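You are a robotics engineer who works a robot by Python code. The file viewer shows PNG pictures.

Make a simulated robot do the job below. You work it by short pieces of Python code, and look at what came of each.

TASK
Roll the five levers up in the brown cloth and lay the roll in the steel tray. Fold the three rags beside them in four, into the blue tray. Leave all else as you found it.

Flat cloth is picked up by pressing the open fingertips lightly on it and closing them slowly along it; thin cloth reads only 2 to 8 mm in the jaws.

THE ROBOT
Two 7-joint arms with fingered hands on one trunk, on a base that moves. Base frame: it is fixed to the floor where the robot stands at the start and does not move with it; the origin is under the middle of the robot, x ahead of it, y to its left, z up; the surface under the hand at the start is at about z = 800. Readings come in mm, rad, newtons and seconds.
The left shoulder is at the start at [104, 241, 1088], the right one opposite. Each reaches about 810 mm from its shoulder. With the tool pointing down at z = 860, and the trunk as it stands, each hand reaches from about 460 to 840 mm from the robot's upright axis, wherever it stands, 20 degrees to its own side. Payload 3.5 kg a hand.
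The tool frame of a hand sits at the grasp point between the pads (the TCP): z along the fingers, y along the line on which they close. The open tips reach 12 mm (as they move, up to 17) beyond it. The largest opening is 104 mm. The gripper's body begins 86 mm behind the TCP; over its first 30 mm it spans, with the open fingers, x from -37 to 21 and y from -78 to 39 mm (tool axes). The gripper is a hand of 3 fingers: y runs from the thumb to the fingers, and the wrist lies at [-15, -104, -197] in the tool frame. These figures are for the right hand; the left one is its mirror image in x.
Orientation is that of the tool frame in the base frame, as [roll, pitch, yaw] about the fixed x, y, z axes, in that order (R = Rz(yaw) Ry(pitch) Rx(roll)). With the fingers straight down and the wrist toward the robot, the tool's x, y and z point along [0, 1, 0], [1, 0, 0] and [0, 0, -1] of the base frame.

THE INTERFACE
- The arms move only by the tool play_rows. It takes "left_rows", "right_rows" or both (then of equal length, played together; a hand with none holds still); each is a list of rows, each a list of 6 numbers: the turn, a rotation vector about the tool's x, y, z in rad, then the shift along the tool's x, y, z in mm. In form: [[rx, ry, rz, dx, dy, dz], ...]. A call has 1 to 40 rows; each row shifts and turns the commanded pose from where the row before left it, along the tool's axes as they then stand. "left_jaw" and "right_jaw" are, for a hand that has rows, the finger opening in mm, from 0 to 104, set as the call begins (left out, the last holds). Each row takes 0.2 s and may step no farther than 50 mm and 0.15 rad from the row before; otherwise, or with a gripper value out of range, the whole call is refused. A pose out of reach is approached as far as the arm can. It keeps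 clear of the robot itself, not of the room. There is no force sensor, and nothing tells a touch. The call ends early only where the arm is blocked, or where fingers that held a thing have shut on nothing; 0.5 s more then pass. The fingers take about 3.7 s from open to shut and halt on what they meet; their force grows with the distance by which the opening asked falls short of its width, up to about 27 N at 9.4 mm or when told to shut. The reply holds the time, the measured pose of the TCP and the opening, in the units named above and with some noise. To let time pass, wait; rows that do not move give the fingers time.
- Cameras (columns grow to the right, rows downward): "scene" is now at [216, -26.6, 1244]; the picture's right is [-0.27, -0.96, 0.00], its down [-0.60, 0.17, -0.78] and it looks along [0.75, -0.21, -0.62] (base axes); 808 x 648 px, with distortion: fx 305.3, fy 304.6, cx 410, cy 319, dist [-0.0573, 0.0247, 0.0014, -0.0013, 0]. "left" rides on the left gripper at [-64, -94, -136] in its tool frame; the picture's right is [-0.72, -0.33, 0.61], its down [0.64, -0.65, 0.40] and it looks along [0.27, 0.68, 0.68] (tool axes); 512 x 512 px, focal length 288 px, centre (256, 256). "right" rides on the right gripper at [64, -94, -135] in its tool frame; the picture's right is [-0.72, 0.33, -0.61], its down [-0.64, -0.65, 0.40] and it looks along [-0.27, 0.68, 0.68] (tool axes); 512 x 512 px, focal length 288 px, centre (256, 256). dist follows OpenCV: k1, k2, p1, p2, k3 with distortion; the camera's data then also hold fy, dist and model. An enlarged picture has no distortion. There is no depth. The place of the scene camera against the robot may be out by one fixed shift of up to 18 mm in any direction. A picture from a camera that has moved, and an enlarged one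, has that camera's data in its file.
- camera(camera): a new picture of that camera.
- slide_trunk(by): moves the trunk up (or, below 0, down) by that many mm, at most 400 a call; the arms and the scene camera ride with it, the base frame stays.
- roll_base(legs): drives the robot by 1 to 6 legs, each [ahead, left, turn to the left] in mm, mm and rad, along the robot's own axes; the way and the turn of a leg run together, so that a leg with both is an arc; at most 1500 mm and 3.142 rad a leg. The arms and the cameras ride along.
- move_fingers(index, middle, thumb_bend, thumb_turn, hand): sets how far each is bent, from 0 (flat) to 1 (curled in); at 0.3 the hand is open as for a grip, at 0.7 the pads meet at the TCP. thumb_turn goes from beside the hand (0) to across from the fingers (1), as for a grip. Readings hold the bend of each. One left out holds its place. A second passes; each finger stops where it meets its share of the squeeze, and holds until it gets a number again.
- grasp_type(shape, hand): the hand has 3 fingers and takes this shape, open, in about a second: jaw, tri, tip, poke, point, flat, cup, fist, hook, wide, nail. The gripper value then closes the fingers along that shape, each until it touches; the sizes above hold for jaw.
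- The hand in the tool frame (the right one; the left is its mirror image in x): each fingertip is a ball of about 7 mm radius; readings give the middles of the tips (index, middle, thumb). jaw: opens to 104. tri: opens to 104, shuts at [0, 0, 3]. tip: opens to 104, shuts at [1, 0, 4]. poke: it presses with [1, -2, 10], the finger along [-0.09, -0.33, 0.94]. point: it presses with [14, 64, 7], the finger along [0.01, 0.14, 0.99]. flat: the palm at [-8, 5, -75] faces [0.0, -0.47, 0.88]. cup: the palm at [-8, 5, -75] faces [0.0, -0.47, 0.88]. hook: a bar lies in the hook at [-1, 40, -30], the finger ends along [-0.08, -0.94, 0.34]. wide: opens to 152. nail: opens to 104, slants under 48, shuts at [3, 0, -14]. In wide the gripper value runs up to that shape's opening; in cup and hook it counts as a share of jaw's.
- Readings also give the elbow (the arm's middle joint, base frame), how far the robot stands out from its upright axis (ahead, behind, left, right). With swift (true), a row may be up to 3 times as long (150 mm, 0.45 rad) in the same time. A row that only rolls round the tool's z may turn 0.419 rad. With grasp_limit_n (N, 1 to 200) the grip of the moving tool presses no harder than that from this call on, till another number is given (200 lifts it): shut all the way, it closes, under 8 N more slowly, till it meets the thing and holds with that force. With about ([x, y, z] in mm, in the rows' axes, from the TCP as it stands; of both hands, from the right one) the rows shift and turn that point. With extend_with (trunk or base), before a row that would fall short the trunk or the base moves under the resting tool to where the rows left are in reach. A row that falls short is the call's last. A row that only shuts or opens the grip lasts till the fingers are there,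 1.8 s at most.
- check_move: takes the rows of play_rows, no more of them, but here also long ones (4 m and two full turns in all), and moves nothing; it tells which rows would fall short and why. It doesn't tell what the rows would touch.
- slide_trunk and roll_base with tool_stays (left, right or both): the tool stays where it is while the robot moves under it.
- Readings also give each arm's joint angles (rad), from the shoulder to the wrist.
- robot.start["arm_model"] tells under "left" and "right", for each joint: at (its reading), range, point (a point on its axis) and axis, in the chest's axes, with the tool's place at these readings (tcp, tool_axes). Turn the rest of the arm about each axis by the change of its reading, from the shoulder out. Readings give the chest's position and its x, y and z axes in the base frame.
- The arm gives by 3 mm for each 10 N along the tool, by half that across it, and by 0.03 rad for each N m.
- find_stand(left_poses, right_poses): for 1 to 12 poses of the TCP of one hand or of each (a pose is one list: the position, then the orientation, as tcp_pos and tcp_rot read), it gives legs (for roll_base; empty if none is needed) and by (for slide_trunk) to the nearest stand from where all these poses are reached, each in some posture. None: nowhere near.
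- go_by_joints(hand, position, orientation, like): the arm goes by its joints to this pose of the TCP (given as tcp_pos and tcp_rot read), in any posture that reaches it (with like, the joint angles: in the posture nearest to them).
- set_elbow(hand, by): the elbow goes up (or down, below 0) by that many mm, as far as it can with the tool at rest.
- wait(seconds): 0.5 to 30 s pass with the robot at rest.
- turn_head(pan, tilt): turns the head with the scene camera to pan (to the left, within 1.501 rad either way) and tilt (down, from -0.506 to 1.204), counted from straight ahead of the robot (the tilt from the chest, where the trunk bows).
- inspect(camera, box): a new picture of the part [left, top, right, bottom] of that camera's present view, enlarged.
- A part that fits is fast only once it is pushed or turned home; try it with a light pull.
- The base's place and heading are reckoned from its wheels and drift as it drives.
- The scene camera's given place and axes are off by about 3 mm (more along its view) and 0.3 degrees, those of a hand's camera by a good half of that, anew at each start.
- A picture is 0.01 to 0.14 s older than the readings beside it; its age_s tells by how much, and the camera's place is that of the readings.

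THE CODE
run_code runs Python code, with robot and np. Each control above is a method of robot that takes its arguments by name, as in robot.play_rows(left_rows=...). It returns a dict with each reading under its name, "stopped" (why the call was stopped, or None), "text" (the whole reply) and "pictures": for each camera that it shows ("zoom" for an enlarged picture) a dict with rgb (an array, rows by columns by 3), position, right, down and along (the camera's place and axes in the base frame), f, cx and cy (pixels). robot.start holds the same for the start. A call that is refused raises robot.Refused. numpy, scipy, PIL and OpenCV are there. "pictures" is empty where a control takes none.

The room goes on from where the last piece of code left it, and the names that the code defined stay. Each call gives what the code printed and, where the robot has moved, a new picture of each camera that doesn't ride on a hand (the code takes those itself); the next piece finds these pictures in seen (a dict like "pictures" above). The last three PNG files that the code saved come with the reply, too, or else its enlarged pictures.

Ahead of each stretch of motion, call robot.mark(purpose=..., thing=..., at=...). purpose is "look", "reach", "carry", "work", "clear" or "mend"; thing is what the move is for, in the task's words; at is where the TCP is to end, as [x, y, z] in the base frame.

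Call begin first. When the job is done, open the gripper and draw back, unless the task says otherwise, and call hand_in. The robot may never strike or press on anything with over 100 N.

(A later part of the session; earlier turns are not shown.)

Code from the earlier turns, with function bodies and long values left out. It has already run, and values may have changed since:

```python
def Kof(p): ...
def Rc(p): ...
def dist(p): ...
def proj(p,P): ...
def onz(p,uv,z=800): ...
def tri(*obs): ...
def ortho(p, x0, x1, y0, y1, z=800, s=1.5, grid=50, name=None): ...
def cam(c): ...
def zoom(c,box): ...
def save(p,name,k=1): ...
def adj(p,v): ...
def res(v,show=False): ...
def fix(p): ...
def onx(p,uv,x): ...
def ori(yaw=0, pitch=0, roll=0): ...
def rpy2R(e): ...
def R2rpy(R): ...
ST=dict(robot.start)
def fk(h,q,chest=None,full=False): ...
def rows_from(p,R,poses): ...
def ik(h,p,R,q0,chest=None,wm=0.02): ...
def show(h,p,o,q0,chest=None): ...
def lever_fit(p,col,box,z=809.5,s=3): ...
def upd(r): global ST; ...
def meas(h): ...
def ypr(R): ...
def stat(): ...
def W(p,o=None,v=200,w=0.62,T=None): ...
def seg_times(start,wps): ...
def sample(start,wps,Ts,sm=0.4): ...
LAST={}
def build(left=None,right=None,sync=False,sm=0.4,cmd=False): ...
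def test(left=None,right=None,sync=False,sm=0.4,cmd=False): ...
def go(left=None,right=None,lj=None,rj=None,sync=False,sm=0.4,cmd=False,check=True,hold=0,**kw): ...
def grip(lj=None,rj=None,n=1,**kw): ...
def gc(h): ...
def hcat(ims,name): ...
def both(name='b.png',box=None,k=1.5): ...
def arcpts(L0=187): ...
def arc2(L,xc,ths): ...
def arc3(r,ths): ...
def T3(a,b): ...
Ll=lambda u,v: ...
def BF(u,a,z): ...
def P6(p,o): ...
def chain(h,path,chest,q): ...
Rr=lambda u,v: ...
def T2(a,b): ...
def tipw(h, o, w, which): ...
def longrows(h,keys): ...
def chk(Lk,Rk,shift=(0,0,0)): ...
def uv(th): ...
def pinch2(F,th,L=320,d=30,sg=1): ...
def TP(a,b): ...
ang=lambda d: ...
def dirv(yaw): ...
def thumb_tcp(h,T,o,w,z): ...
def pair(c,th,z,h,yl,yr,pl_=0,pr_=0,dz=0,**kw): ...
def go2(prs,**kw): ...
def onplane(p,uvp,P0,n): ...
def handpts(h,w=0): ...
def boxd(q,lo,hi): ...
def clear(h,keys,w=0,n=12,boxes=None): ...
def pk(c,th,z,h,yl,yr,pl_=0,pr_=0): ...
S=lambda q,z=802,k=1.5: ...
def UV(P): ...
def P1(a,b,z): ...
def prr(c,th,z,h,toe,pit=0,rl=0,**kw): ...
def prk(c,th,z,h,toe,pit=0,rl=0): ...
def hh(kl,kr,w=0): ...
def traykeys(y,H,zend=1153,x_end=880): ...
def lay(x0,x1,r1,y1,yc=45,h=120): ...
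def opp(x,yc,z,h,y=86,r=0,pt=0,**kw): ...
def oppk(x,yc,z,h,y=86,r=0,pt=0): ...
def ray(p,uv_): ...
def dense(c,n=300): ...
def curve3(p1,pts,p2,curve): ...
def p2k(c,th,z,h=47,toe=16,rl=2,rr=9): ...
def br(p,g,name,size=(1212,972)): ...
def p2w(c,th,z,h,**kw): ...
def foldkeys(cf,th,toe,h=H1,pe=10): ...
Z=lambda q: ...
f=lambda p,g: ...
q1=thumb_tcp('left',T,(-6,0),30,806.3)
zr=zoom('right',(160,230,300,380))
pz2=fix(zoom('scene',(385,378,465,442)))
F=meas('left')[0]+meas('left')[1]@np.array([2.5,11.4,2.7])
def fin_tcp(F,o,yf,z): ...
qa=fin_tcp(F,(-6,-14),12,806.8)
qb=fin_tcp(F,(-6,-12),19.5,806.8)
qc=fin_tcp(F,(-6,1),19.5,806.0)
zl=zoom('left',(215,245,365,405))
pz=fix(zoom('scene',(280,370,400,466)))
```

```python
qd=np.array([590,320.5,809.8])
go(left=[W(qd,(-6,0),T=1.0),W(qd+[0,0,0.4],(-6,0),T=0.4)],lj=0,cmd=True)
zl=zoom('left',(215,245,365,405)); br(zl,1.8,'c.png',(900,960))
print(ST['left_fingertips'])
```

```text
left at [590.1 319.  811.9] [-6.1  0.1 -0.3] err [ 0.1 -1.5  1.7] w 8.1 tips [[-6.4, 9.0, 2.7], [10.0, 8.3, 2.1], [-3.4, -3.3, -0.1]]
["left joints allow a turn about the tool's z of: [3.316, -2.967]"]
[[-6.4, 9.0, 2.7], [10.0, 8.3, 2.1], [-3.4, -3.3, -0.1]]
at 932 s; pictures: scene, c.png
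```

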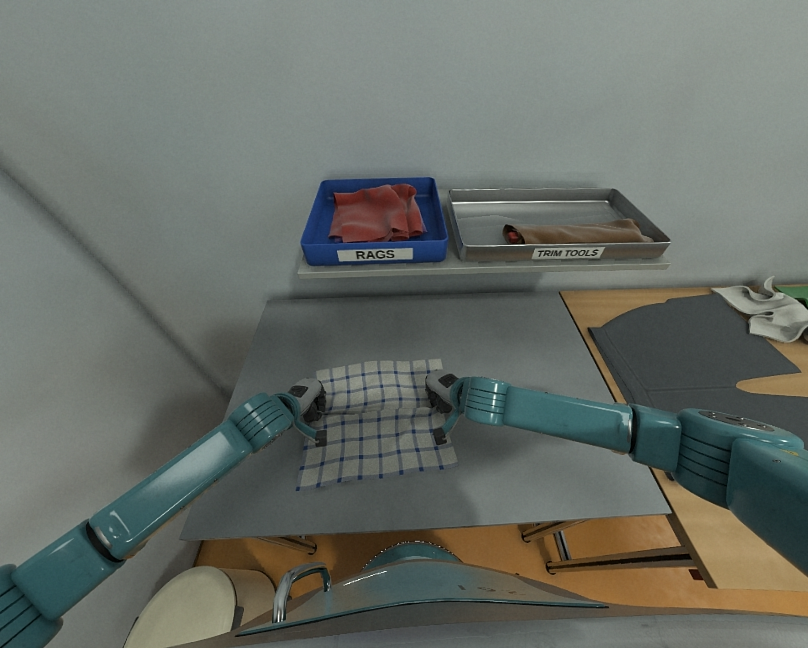

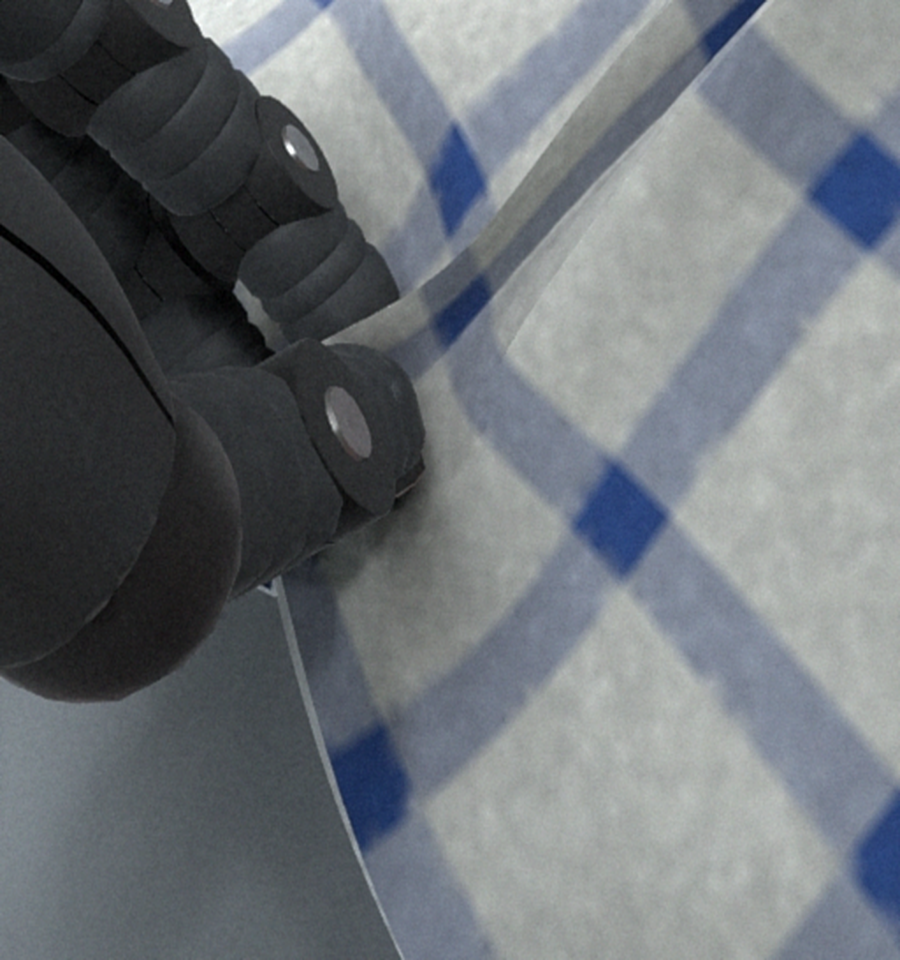

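```python
robot.mark(purpose='work',thing='checked rag',at=[590,318,865])
pr0=LAST['right'][0]
go(left=[W((590,317,865),(-6,2),v=60)],right=[W((596,52,865),(19,2),v=60)],sync=True,cmd=True)
both('a.png')
pz=fix(zoom('scene',(260,320,520,528))); save(pz,'b.png',1.5)
```

```text
left at [590.4 316.  865.3] [-6.1  2.1 -0.2] err [ 0.4 -1.   0.3] w 6.2 tips [[-6.4, 9.5, 3.1], [11.2, 5.9, 1.7], [-3.4, -3.3, -0.1]]
right at [596.9  50.9 865.4] [19.1  1.9 -0.1] err [ 0.9 -1.1  0.4] w 2.2 tips [[5.9, 5.1, 4.4], [-11.2, 6.6, 2.5], [1.0, -8.4, 1.6]]
["left joints allow a turn about the tool's z of: [3.84, -1.745]", "right joints allow a turn about the tool's z of: [1.745, -0.873]"]
at 934 s; pictures: scene, a.png, b.png
```

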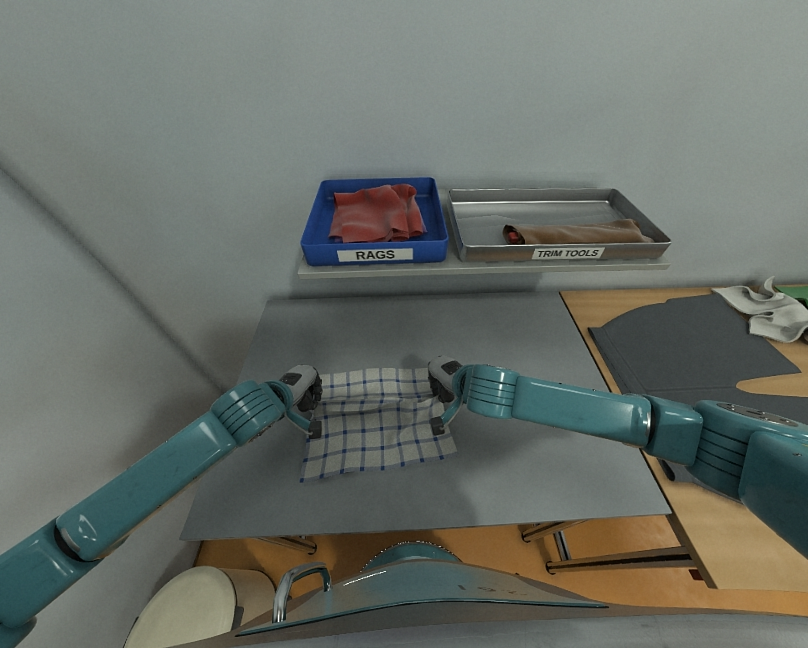

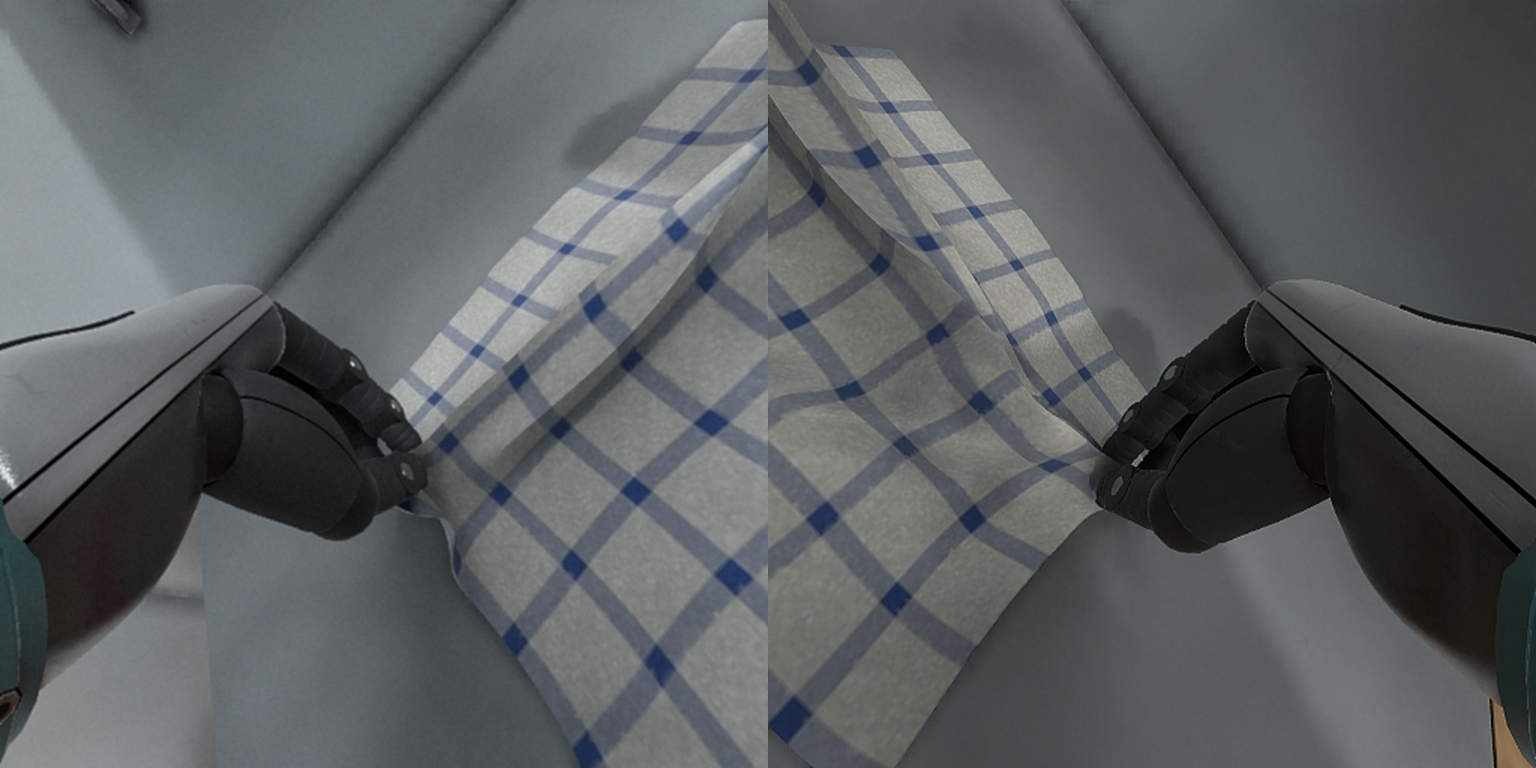

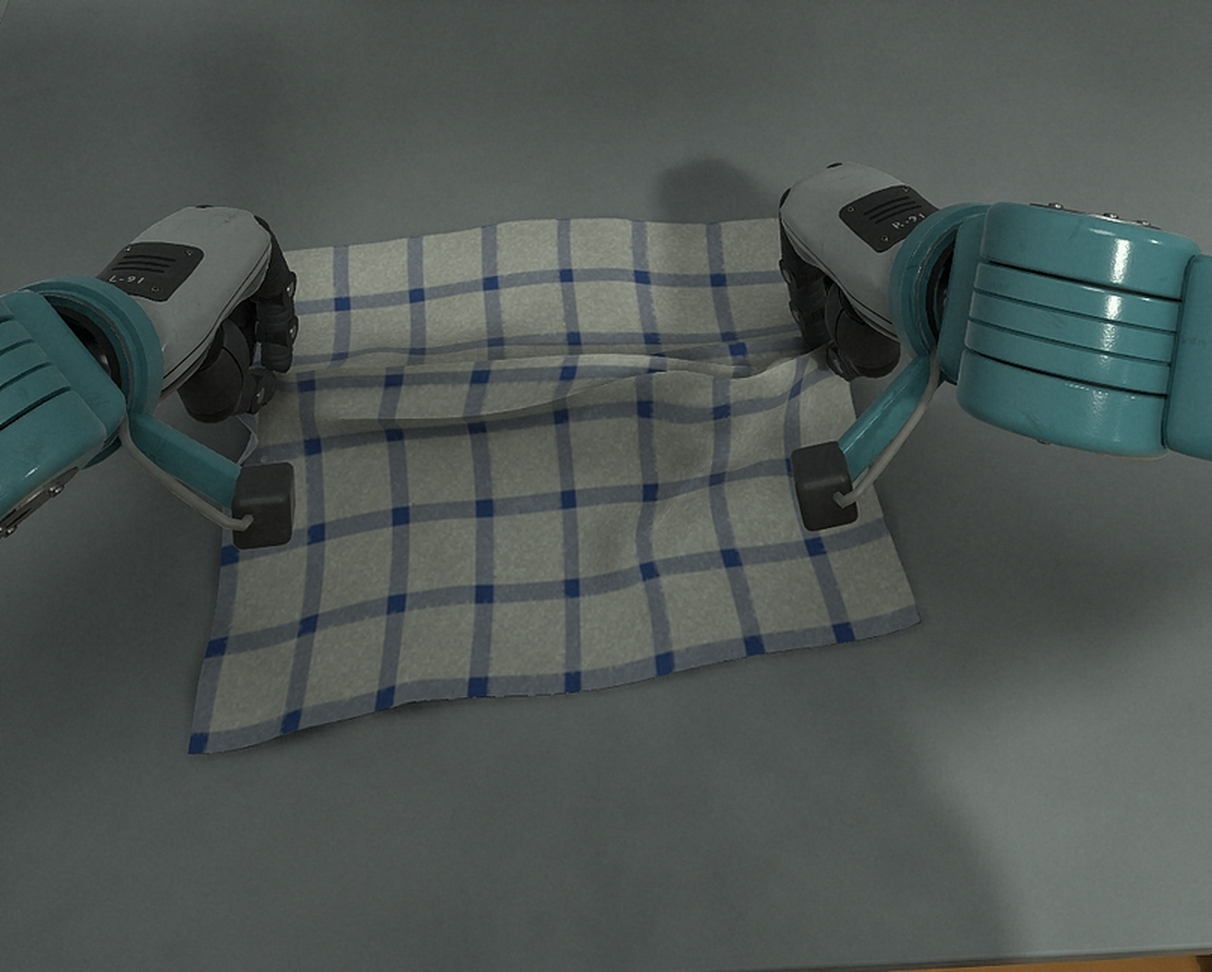

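```python
H1=133
th,cf,toe=23,(514,75),13
K=foldkeys(cf,th,toe,H1); K[0]=prk(np.array([*cf,0])+166*uv(th)[0],th,984,H1,toe,40)
K0=[prk((597,178),4,975,H1,toe,14)]
print(clear('right',[k[1] for k in K0+K]),clear('left',[k[0] for k in K0+K]),chk([k[0] for k in K0+K],[k[1] for k in K0+K])[:100])
robot.mark(purpose='work',thing='checked rag',at=np.round(K[0][0][0]).tolist())
go(left=[W(*K0[0][0],v=100),W(*K[0][0],v=100)],right=[W(*K0[0][1],v=100),W(*K[0][1],v=100)],sync=True,cmd=True)
both('a.png')
pz=fix(zoom('scene',(280,280,560,504))); save(pz,'b.png',1.5)
```

```text
(14, 8, array([709.,  20., 983.])) (88, 5, array([588., 311., 975.])) every row is in reach
left fingertips at the last pose, as now bent (base frame): [[478.0, 196.0, 82
left at [615.1 261.3 984.6] [10.2 40.2 -0.4] err [ 0.3 -1.   0.6] w 5.1 tips [[-6.6, 10.2, 3.0], [11.3, 4.4, 1.2], [-3.1, -3.3, 0.4]]
right at [719.4  16.5 984. ] [35.8 39.8  0.1] err [ 0.6 -0.9  0. ] w 0.7 tips [[9.1, 3.7, 3.8], [-10.8, 5.9, 3.1], [1.0, -8.4, 1.6]]
["left joints allow a turn about the tool's z of: [5.585, -0.873]", "right joints allow a turn about the tool's z of: [2.269, -5.061]"]
at 938 s; pictures: scene, a.png, b.png
```

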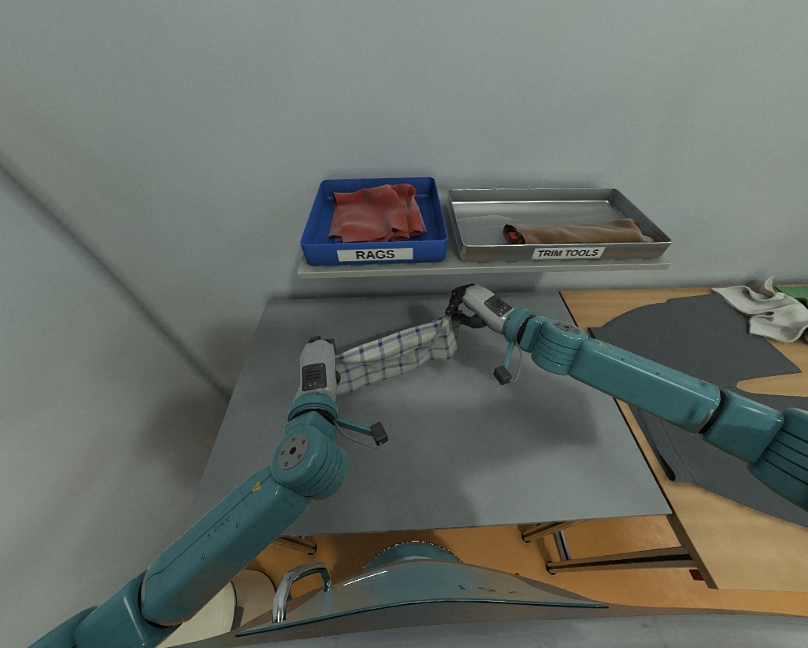

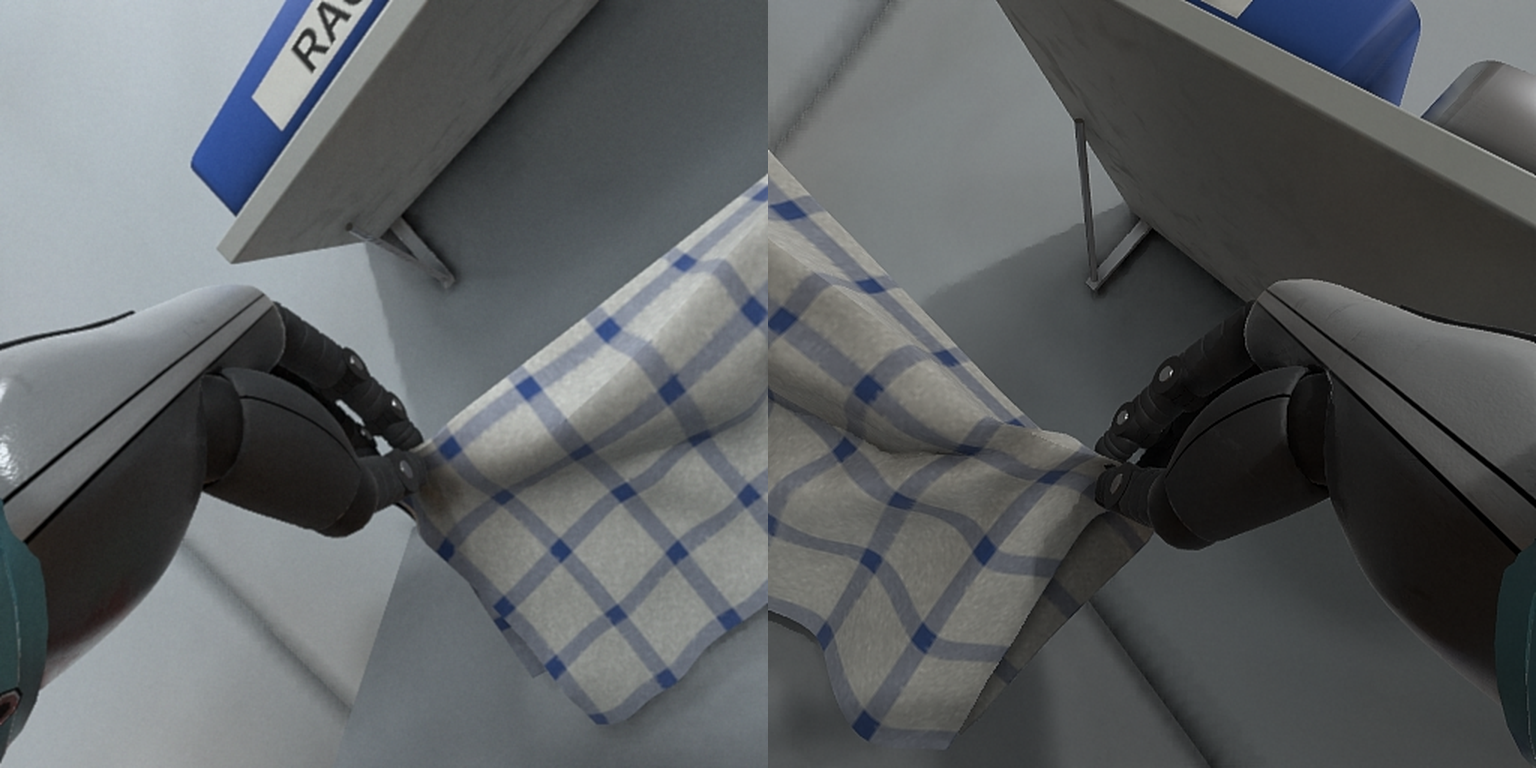

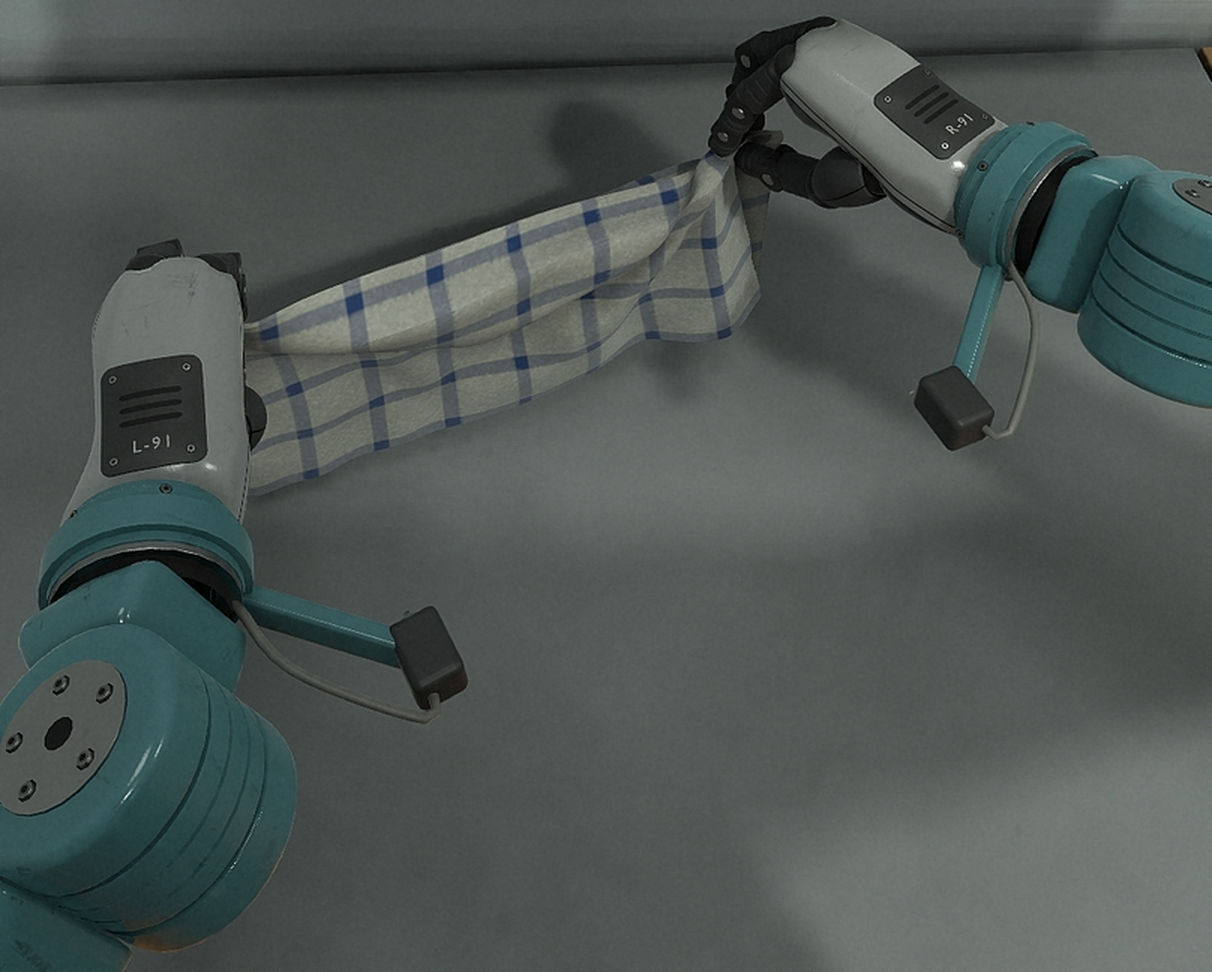

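```python
u,v=uv(th); c=np.array([*cf,0.]); H1=132.5
K=[prk(c+152*u,th,958,H1,toe,40),prk(c+108*u,th,922,H1,toe,37),prk(c+50*u,th,866,H1,toe+2,27),prk(c-2*u,th,825,H1,toe+4,14)]
robot.mark(purpose='work',thing='checked rag',at=np.round(K[-1][0][0]).tolist())
vs=(70,90,90,70)
go(left=[W(*k[0],v=s) for k,s in zip(K,vs)],right=[W(k[1][0],(th+toe-3,max(k[1][1][1],22)),v=s) for k,s in zip(K,vs)],sync=True,cmd=True)
both('a.png')
pz=fix(zoom('scene',(290,320,570,544))); save(pz,'b.png',1.5)
```

```text
left at [461.1 195.2 826. ] [ 6.2 14.  -0.3] err [ 0.7 -1.   1. ] w 5.1 tips [[-6.6, 10.2, 3.0], [11.3, 4.4, 1.2], [-2.5, -2.6, 0.6]]
right at [565.3 -49.1 825.2] [32.9 21.8  0.1] err [ 1.4 -1.4  0.2] w 0.7 tips [[9.1, 3.7, 3.8], [-10.8, 5.9, 3.1], [1.0, -8.4, 1.6]]
["left joints allow a turn about the tool's z of: [5.585, -0.524]", "right joints allow a turn about the tool's z of: [1.92, -4.887]"]
at 941 s; pictures: scene, a.png, b.png
```

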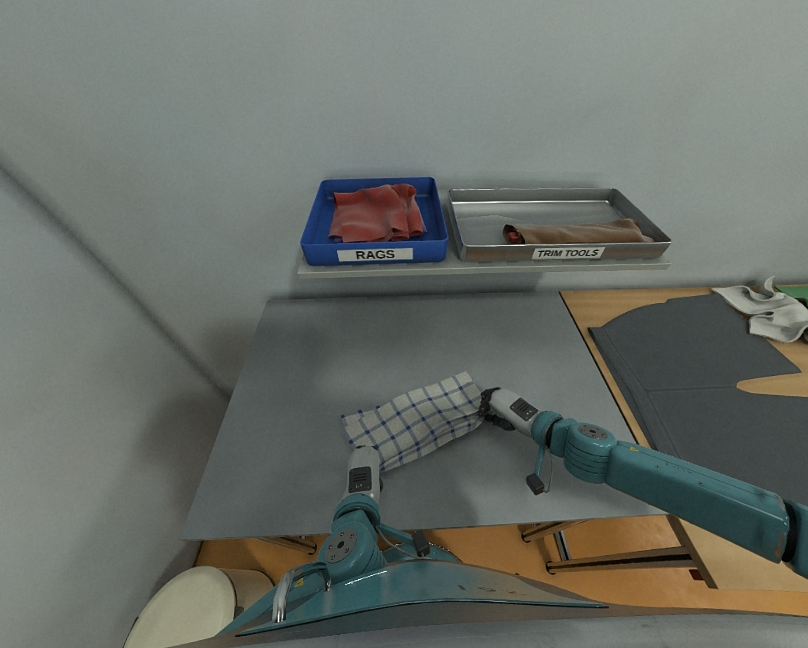

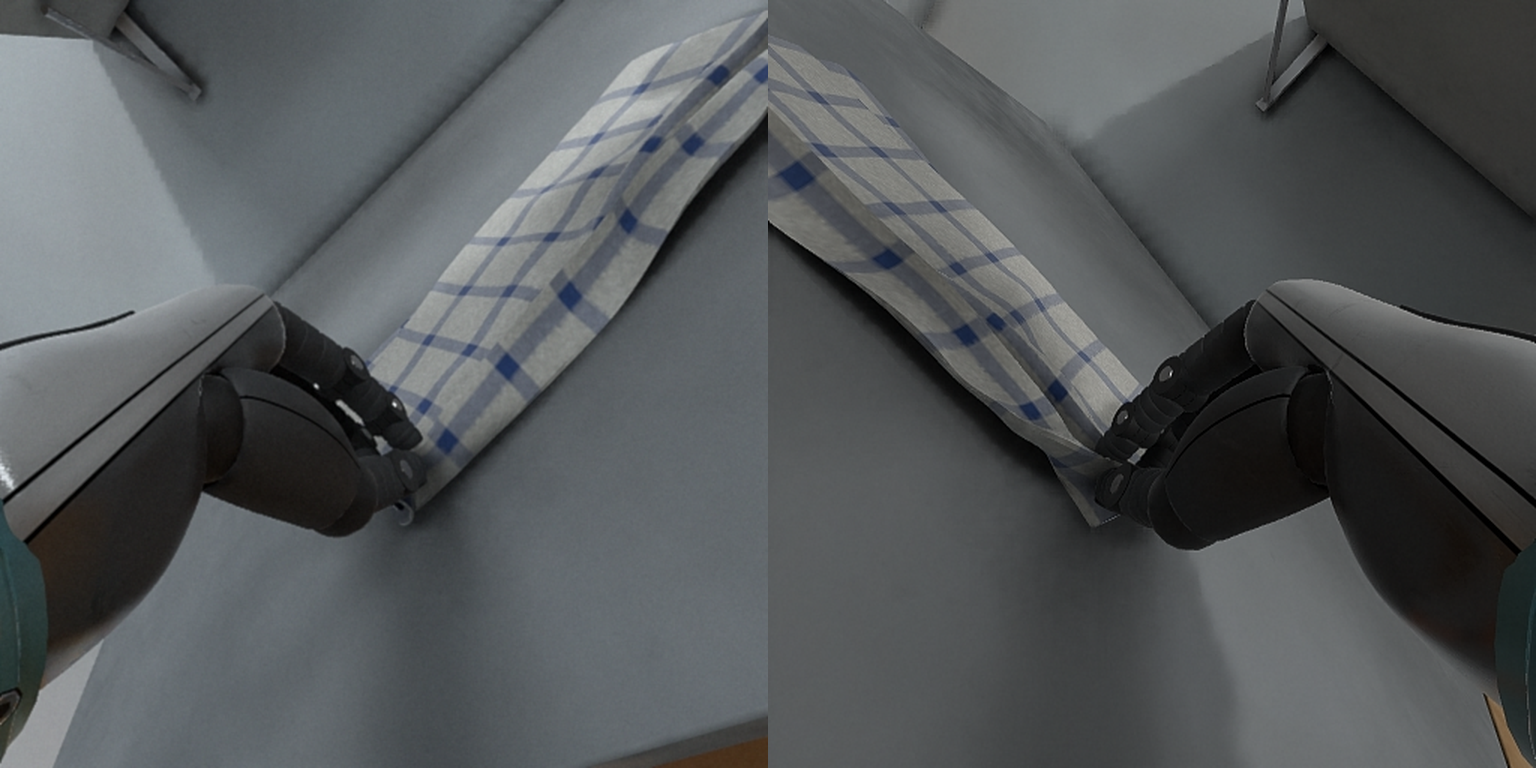

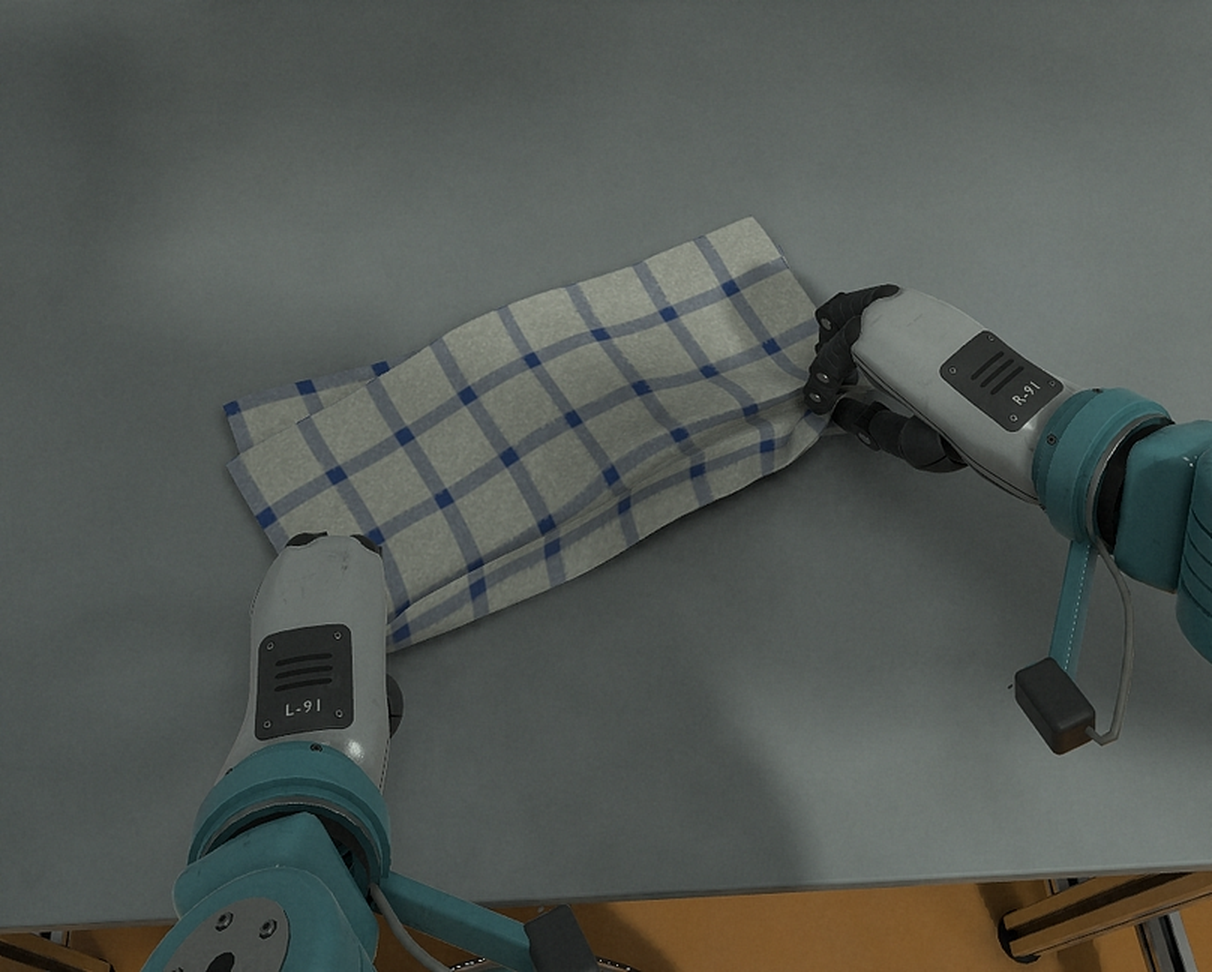

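```python
stat()
import inspect as _i
both('b.png')
p=fix(cam('scene')); save(p,'s.png',1.5)
```

```text
left [461.1 195.2 826. ] [ 6.2 14.  -0.3] w 5.1 tips [[-6.6, 10.2, 3.0], [11.3, 4.4, 1.2], [-2.5, -2.6, 0.6]] q [-0.143, 0.304, -0.963, 1.946, -0.827, -1.216, 1.257] elb [159.0, 429.0, 1018.0]
right [565.3 -49.1 825.2] [32.9 21.8  0.1] w 0.7 tips [[9.1, 3.7, 3.8], [-10.8, 5.9, 3.1], [1.0, -8.4, 1.6]] q [0.25, 0.859, -1.025, 1.777, -0.382, -0.297, 1.157] elb [258.0, -332.0, 1101.0]
t 941.5 base [160.2, 117.2, 0.001] chest [182.8, 120.7, 1310.9] [0.9983, 0.0009, -0.0591] trunk [-405.0, 349.0]
at 941 s; pictures: b.png, s.png
```

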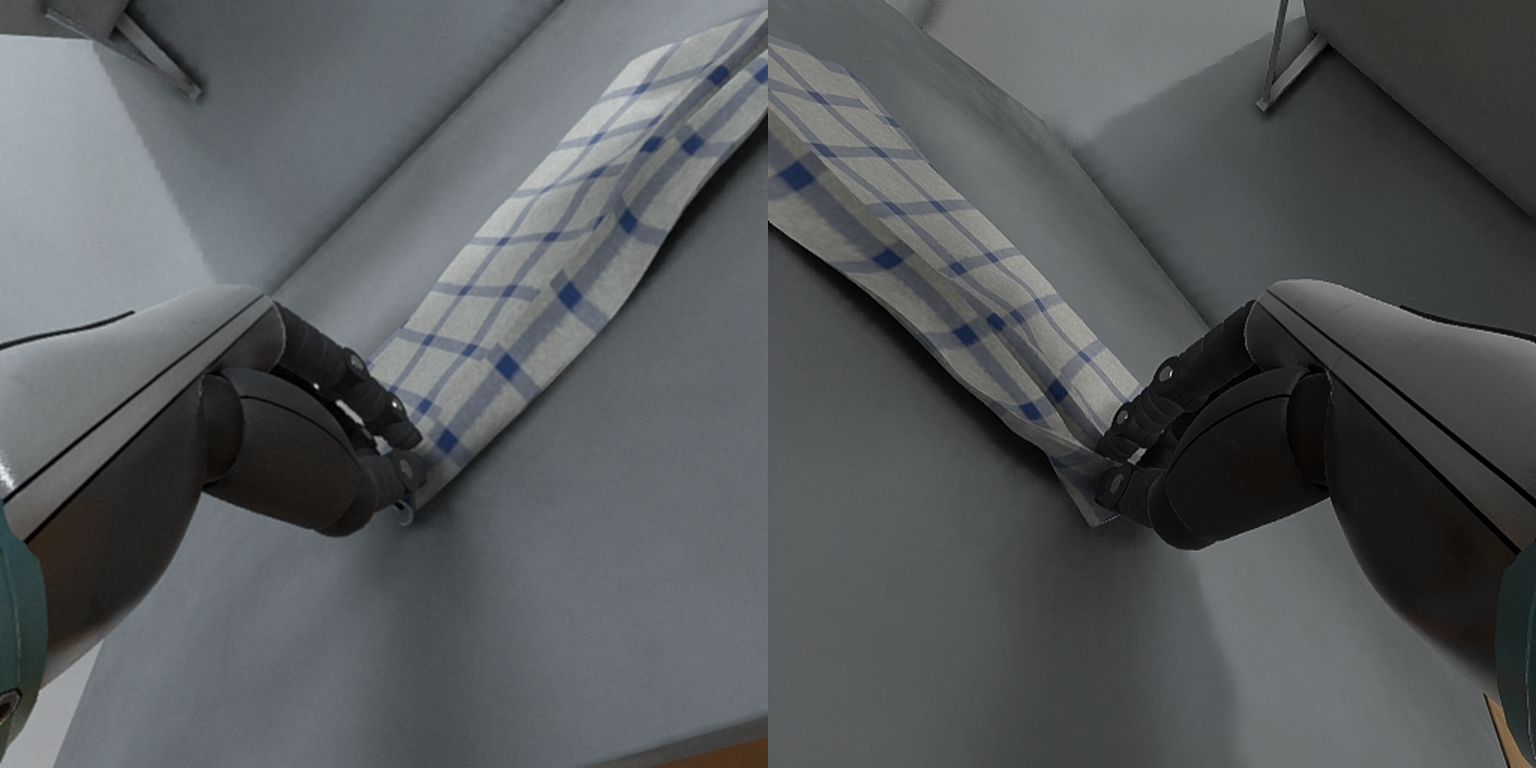

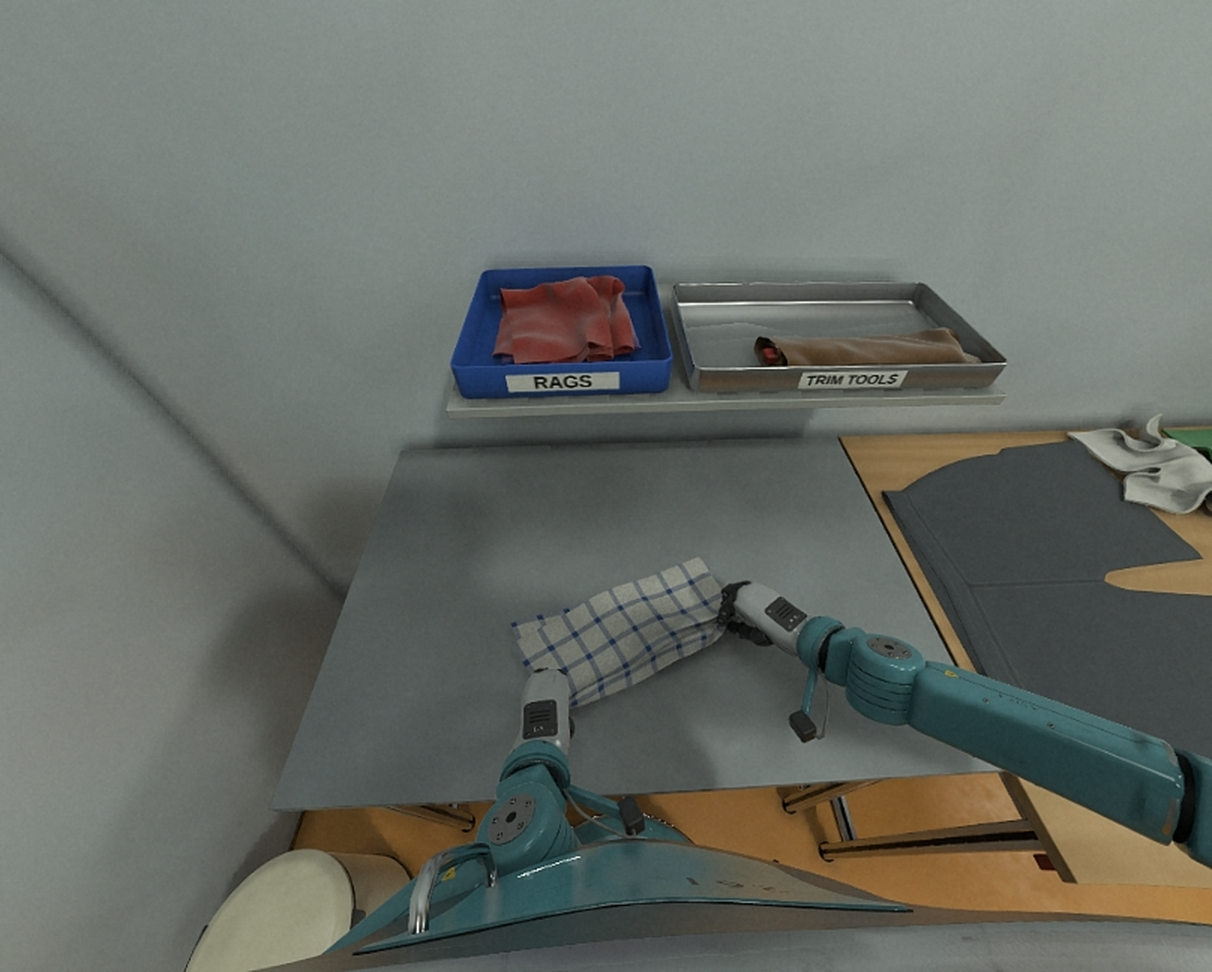

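```python
z=fix(zoom('scene',(290,320,570,544)))
ortho(z,400,750,-150,300,z=802,s=2.2,grid=50,name='o.png')
u,v=uv(23)
pl=LAST['left'][0]; pr=LAST['right'][0]
print(pl,pr)
L1=pl-22*u; R1=pr-22*u+[0,0,2]
print(chk([(L1,(-3,4)),(L1+[10,3,24],(-10,-3)),((590,230,900),(-50,0))],[(R1,(33,16)),(R1+[0,0,24],(25,10)),((520,-40,900),(-20,0))]))
```

```text
[460.4 196.2 825. ] [563.9 -47.7 825. ]
every row is in reach
left fingertips at the last pose, as now bent (base frame): [[591.0, 218.0, 897.0], [601.0, 234.0, 899.0], [585.0, 230.0, 900.0]]
right fingertips at the last pose, as now bent (base frame): [[526.0, -33.0, 896.0], [522.0, -51.0, 897.0], [511.0, -36.0, 898.0]]
at 941 s; pictures: scene, o.png
```

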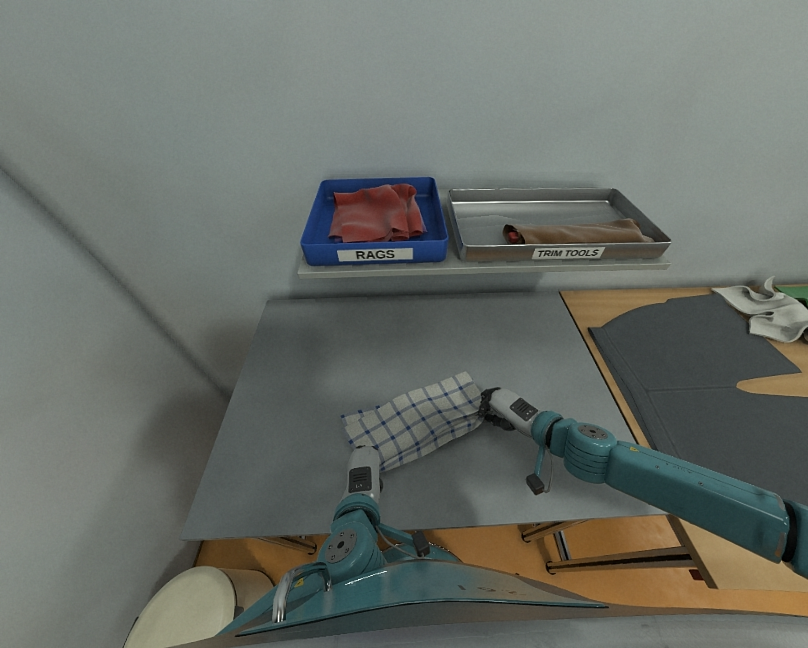

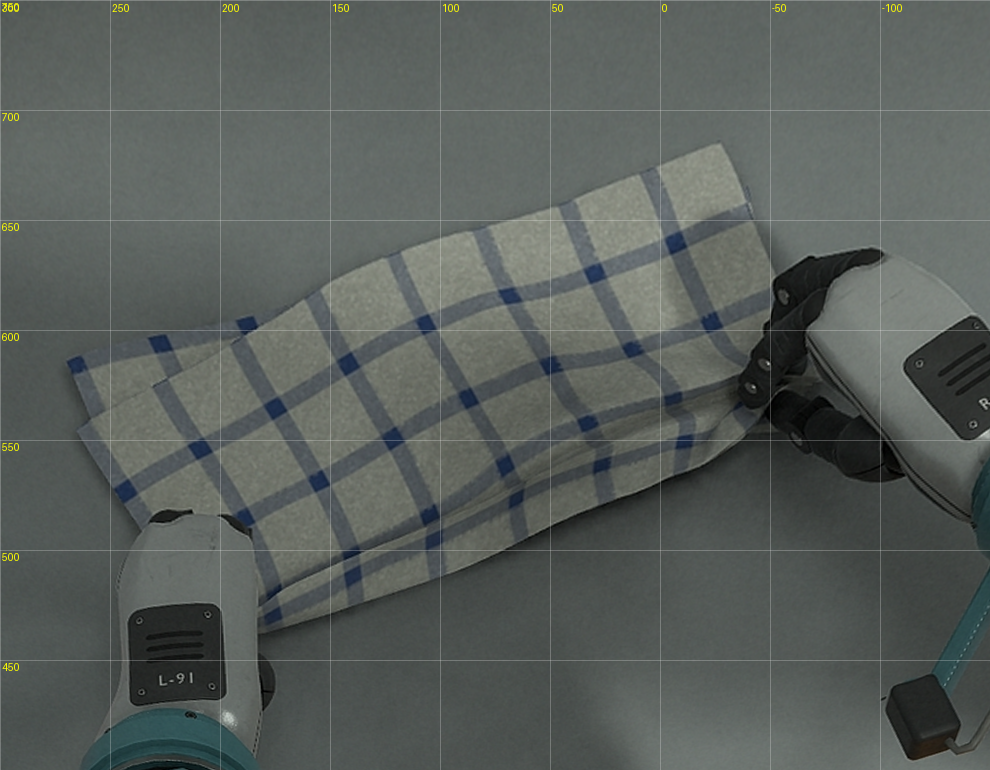

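```python
robot.mark(purpose='work',thing='checked rag',at=[float(a) for a in L1])
r=go(left=[W(pl-19*u,(-3,4),T=1.4)],right=[W(R1,(33,16),T=1.4)],lj=34,rj=34,sync=True)
both('b.png')
z=fix(zoom('scene',(290,320,570,544)))
ortho(z,400,750,-150,300,z=802,s=2.2,grid=50,name='o.png')
```

```text
left at [442.3 188.6 825. ] [-3.2  4.   0.2] err [-0.6 -0.2  0. ] w 32.1 tips [[-5.9, 24.1, 3.9], [11.1, 23.4, 4.3], [0.4, -25.4, 2.7]]
right at [543.4 -56.6 826.4] [33.3 16.2 -0.3] err [-0.3 -0.3 -0.6] w 33.2 tips [[5.3, 23.8, 3.5], [-10.8, 24.1, 4.2], [0.1, -25.1, 3.6]]
["left joints allow a turn about the tool's z of: [5.411, -0.524]", "right joints allow a turn about the tool's z of: [2.443, -5.061]"]
at 944 s; pictures: scene, b.png, o.png
```

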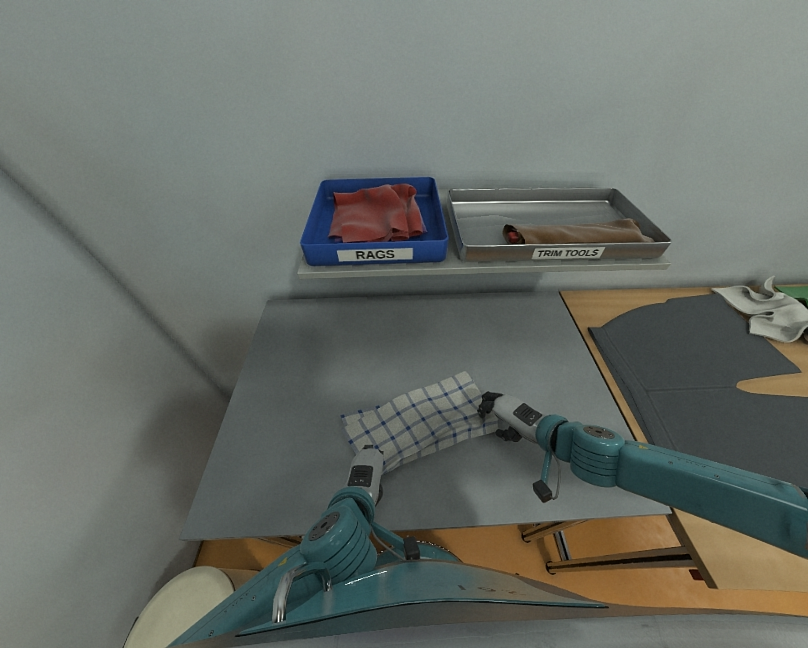

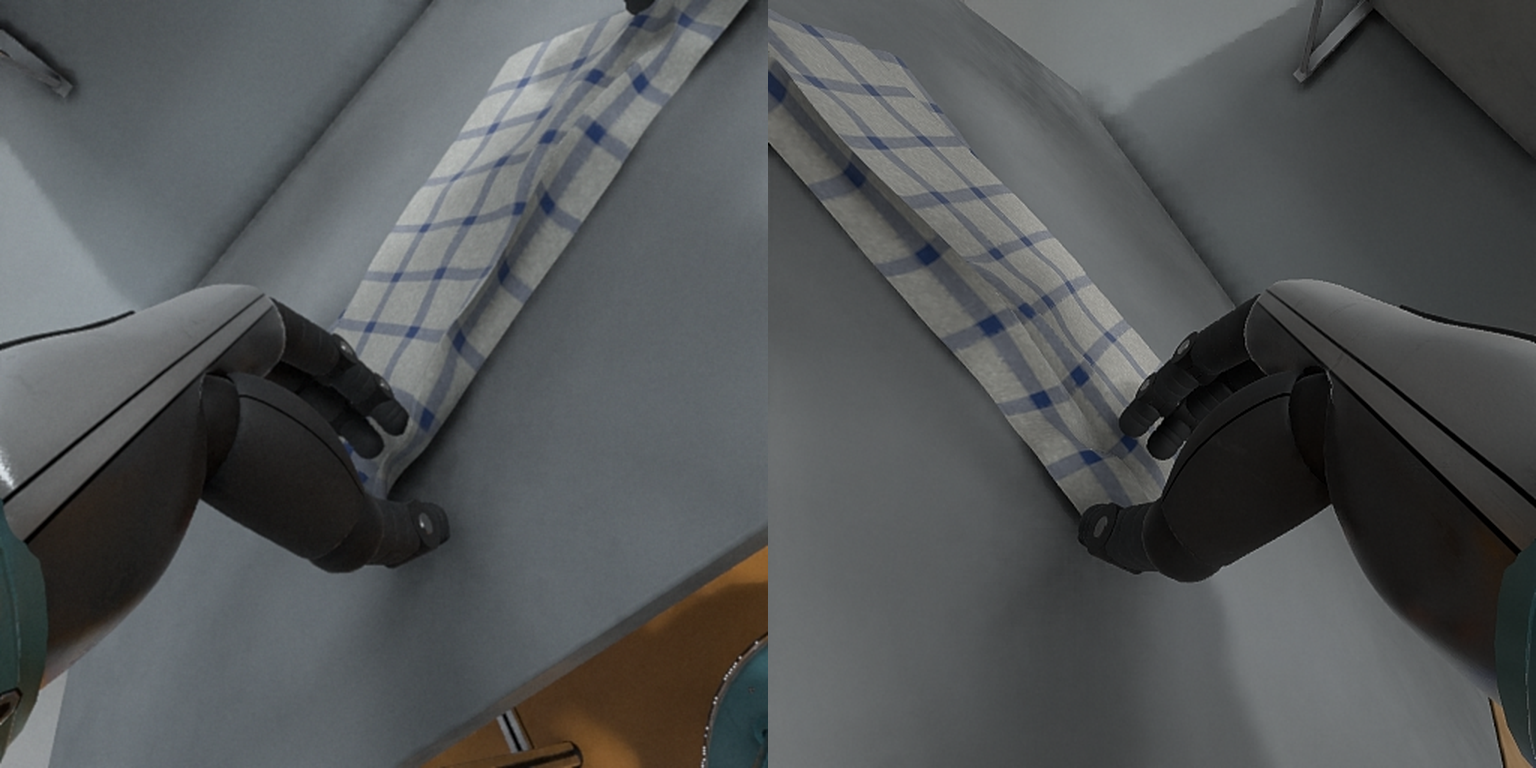

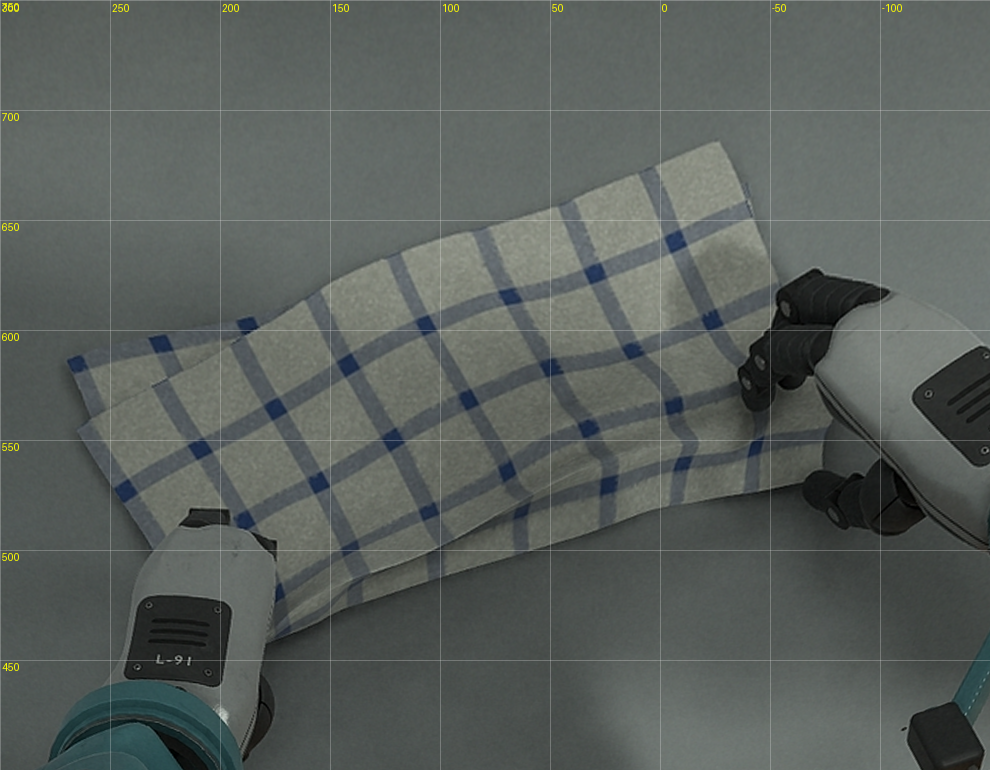

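```python
pl=LAST['left'][0]; pr=LAST['right'][0]
Lw=[W(pl+[10,3,24],(-10,-3),T=0.5),W((590,230,900),(-50,0),T=1.7)]
Rw=[W(pr+[0,0,24],(25,10),T=0.5),W((520,-40,900),(-20,0),T=1.7)]
print(test(Lw,Rw,True,0.4,False))
robot.mark(purpose='reach',thing='checked rag',at=[590,230,900])
r=go(left=Lw,right=Rw,lj=46,rj=46,sync=True)
both('b.png')
z=fix(zoom('scene',(290,320,570,544)))
ortho(z,400,750,-150,300,z=802,s=2.2,grid=50,name='o.png')
```

```text
every row is in reach
left at [590.3 231.  899.7] [-50.   -0.3   0. ] err [ 0.3  1.  -0.3] w 42.9 tips [[-6.1, 30.0, 4.5], [11.1, 29.6, 3.7], [0.1, -31.3, 2.5]]
right at [520.5 -39.7 901. ] [-20.2  -0.2  -0.1] err [0.5 0.3 1. ] w 44.2 tips [[6.3, 29.7, 3.8], [-10.7, 29.7, 3.5], [0.0, -30.7, 3.2]]
["left joints allow a turn about the tool's z of: [3.142, -2.094]", "right joints allow a turn about the tool's z of: [0.698, -4.887]"]
at 947 s; pictures: scene, b.png, o.png
```

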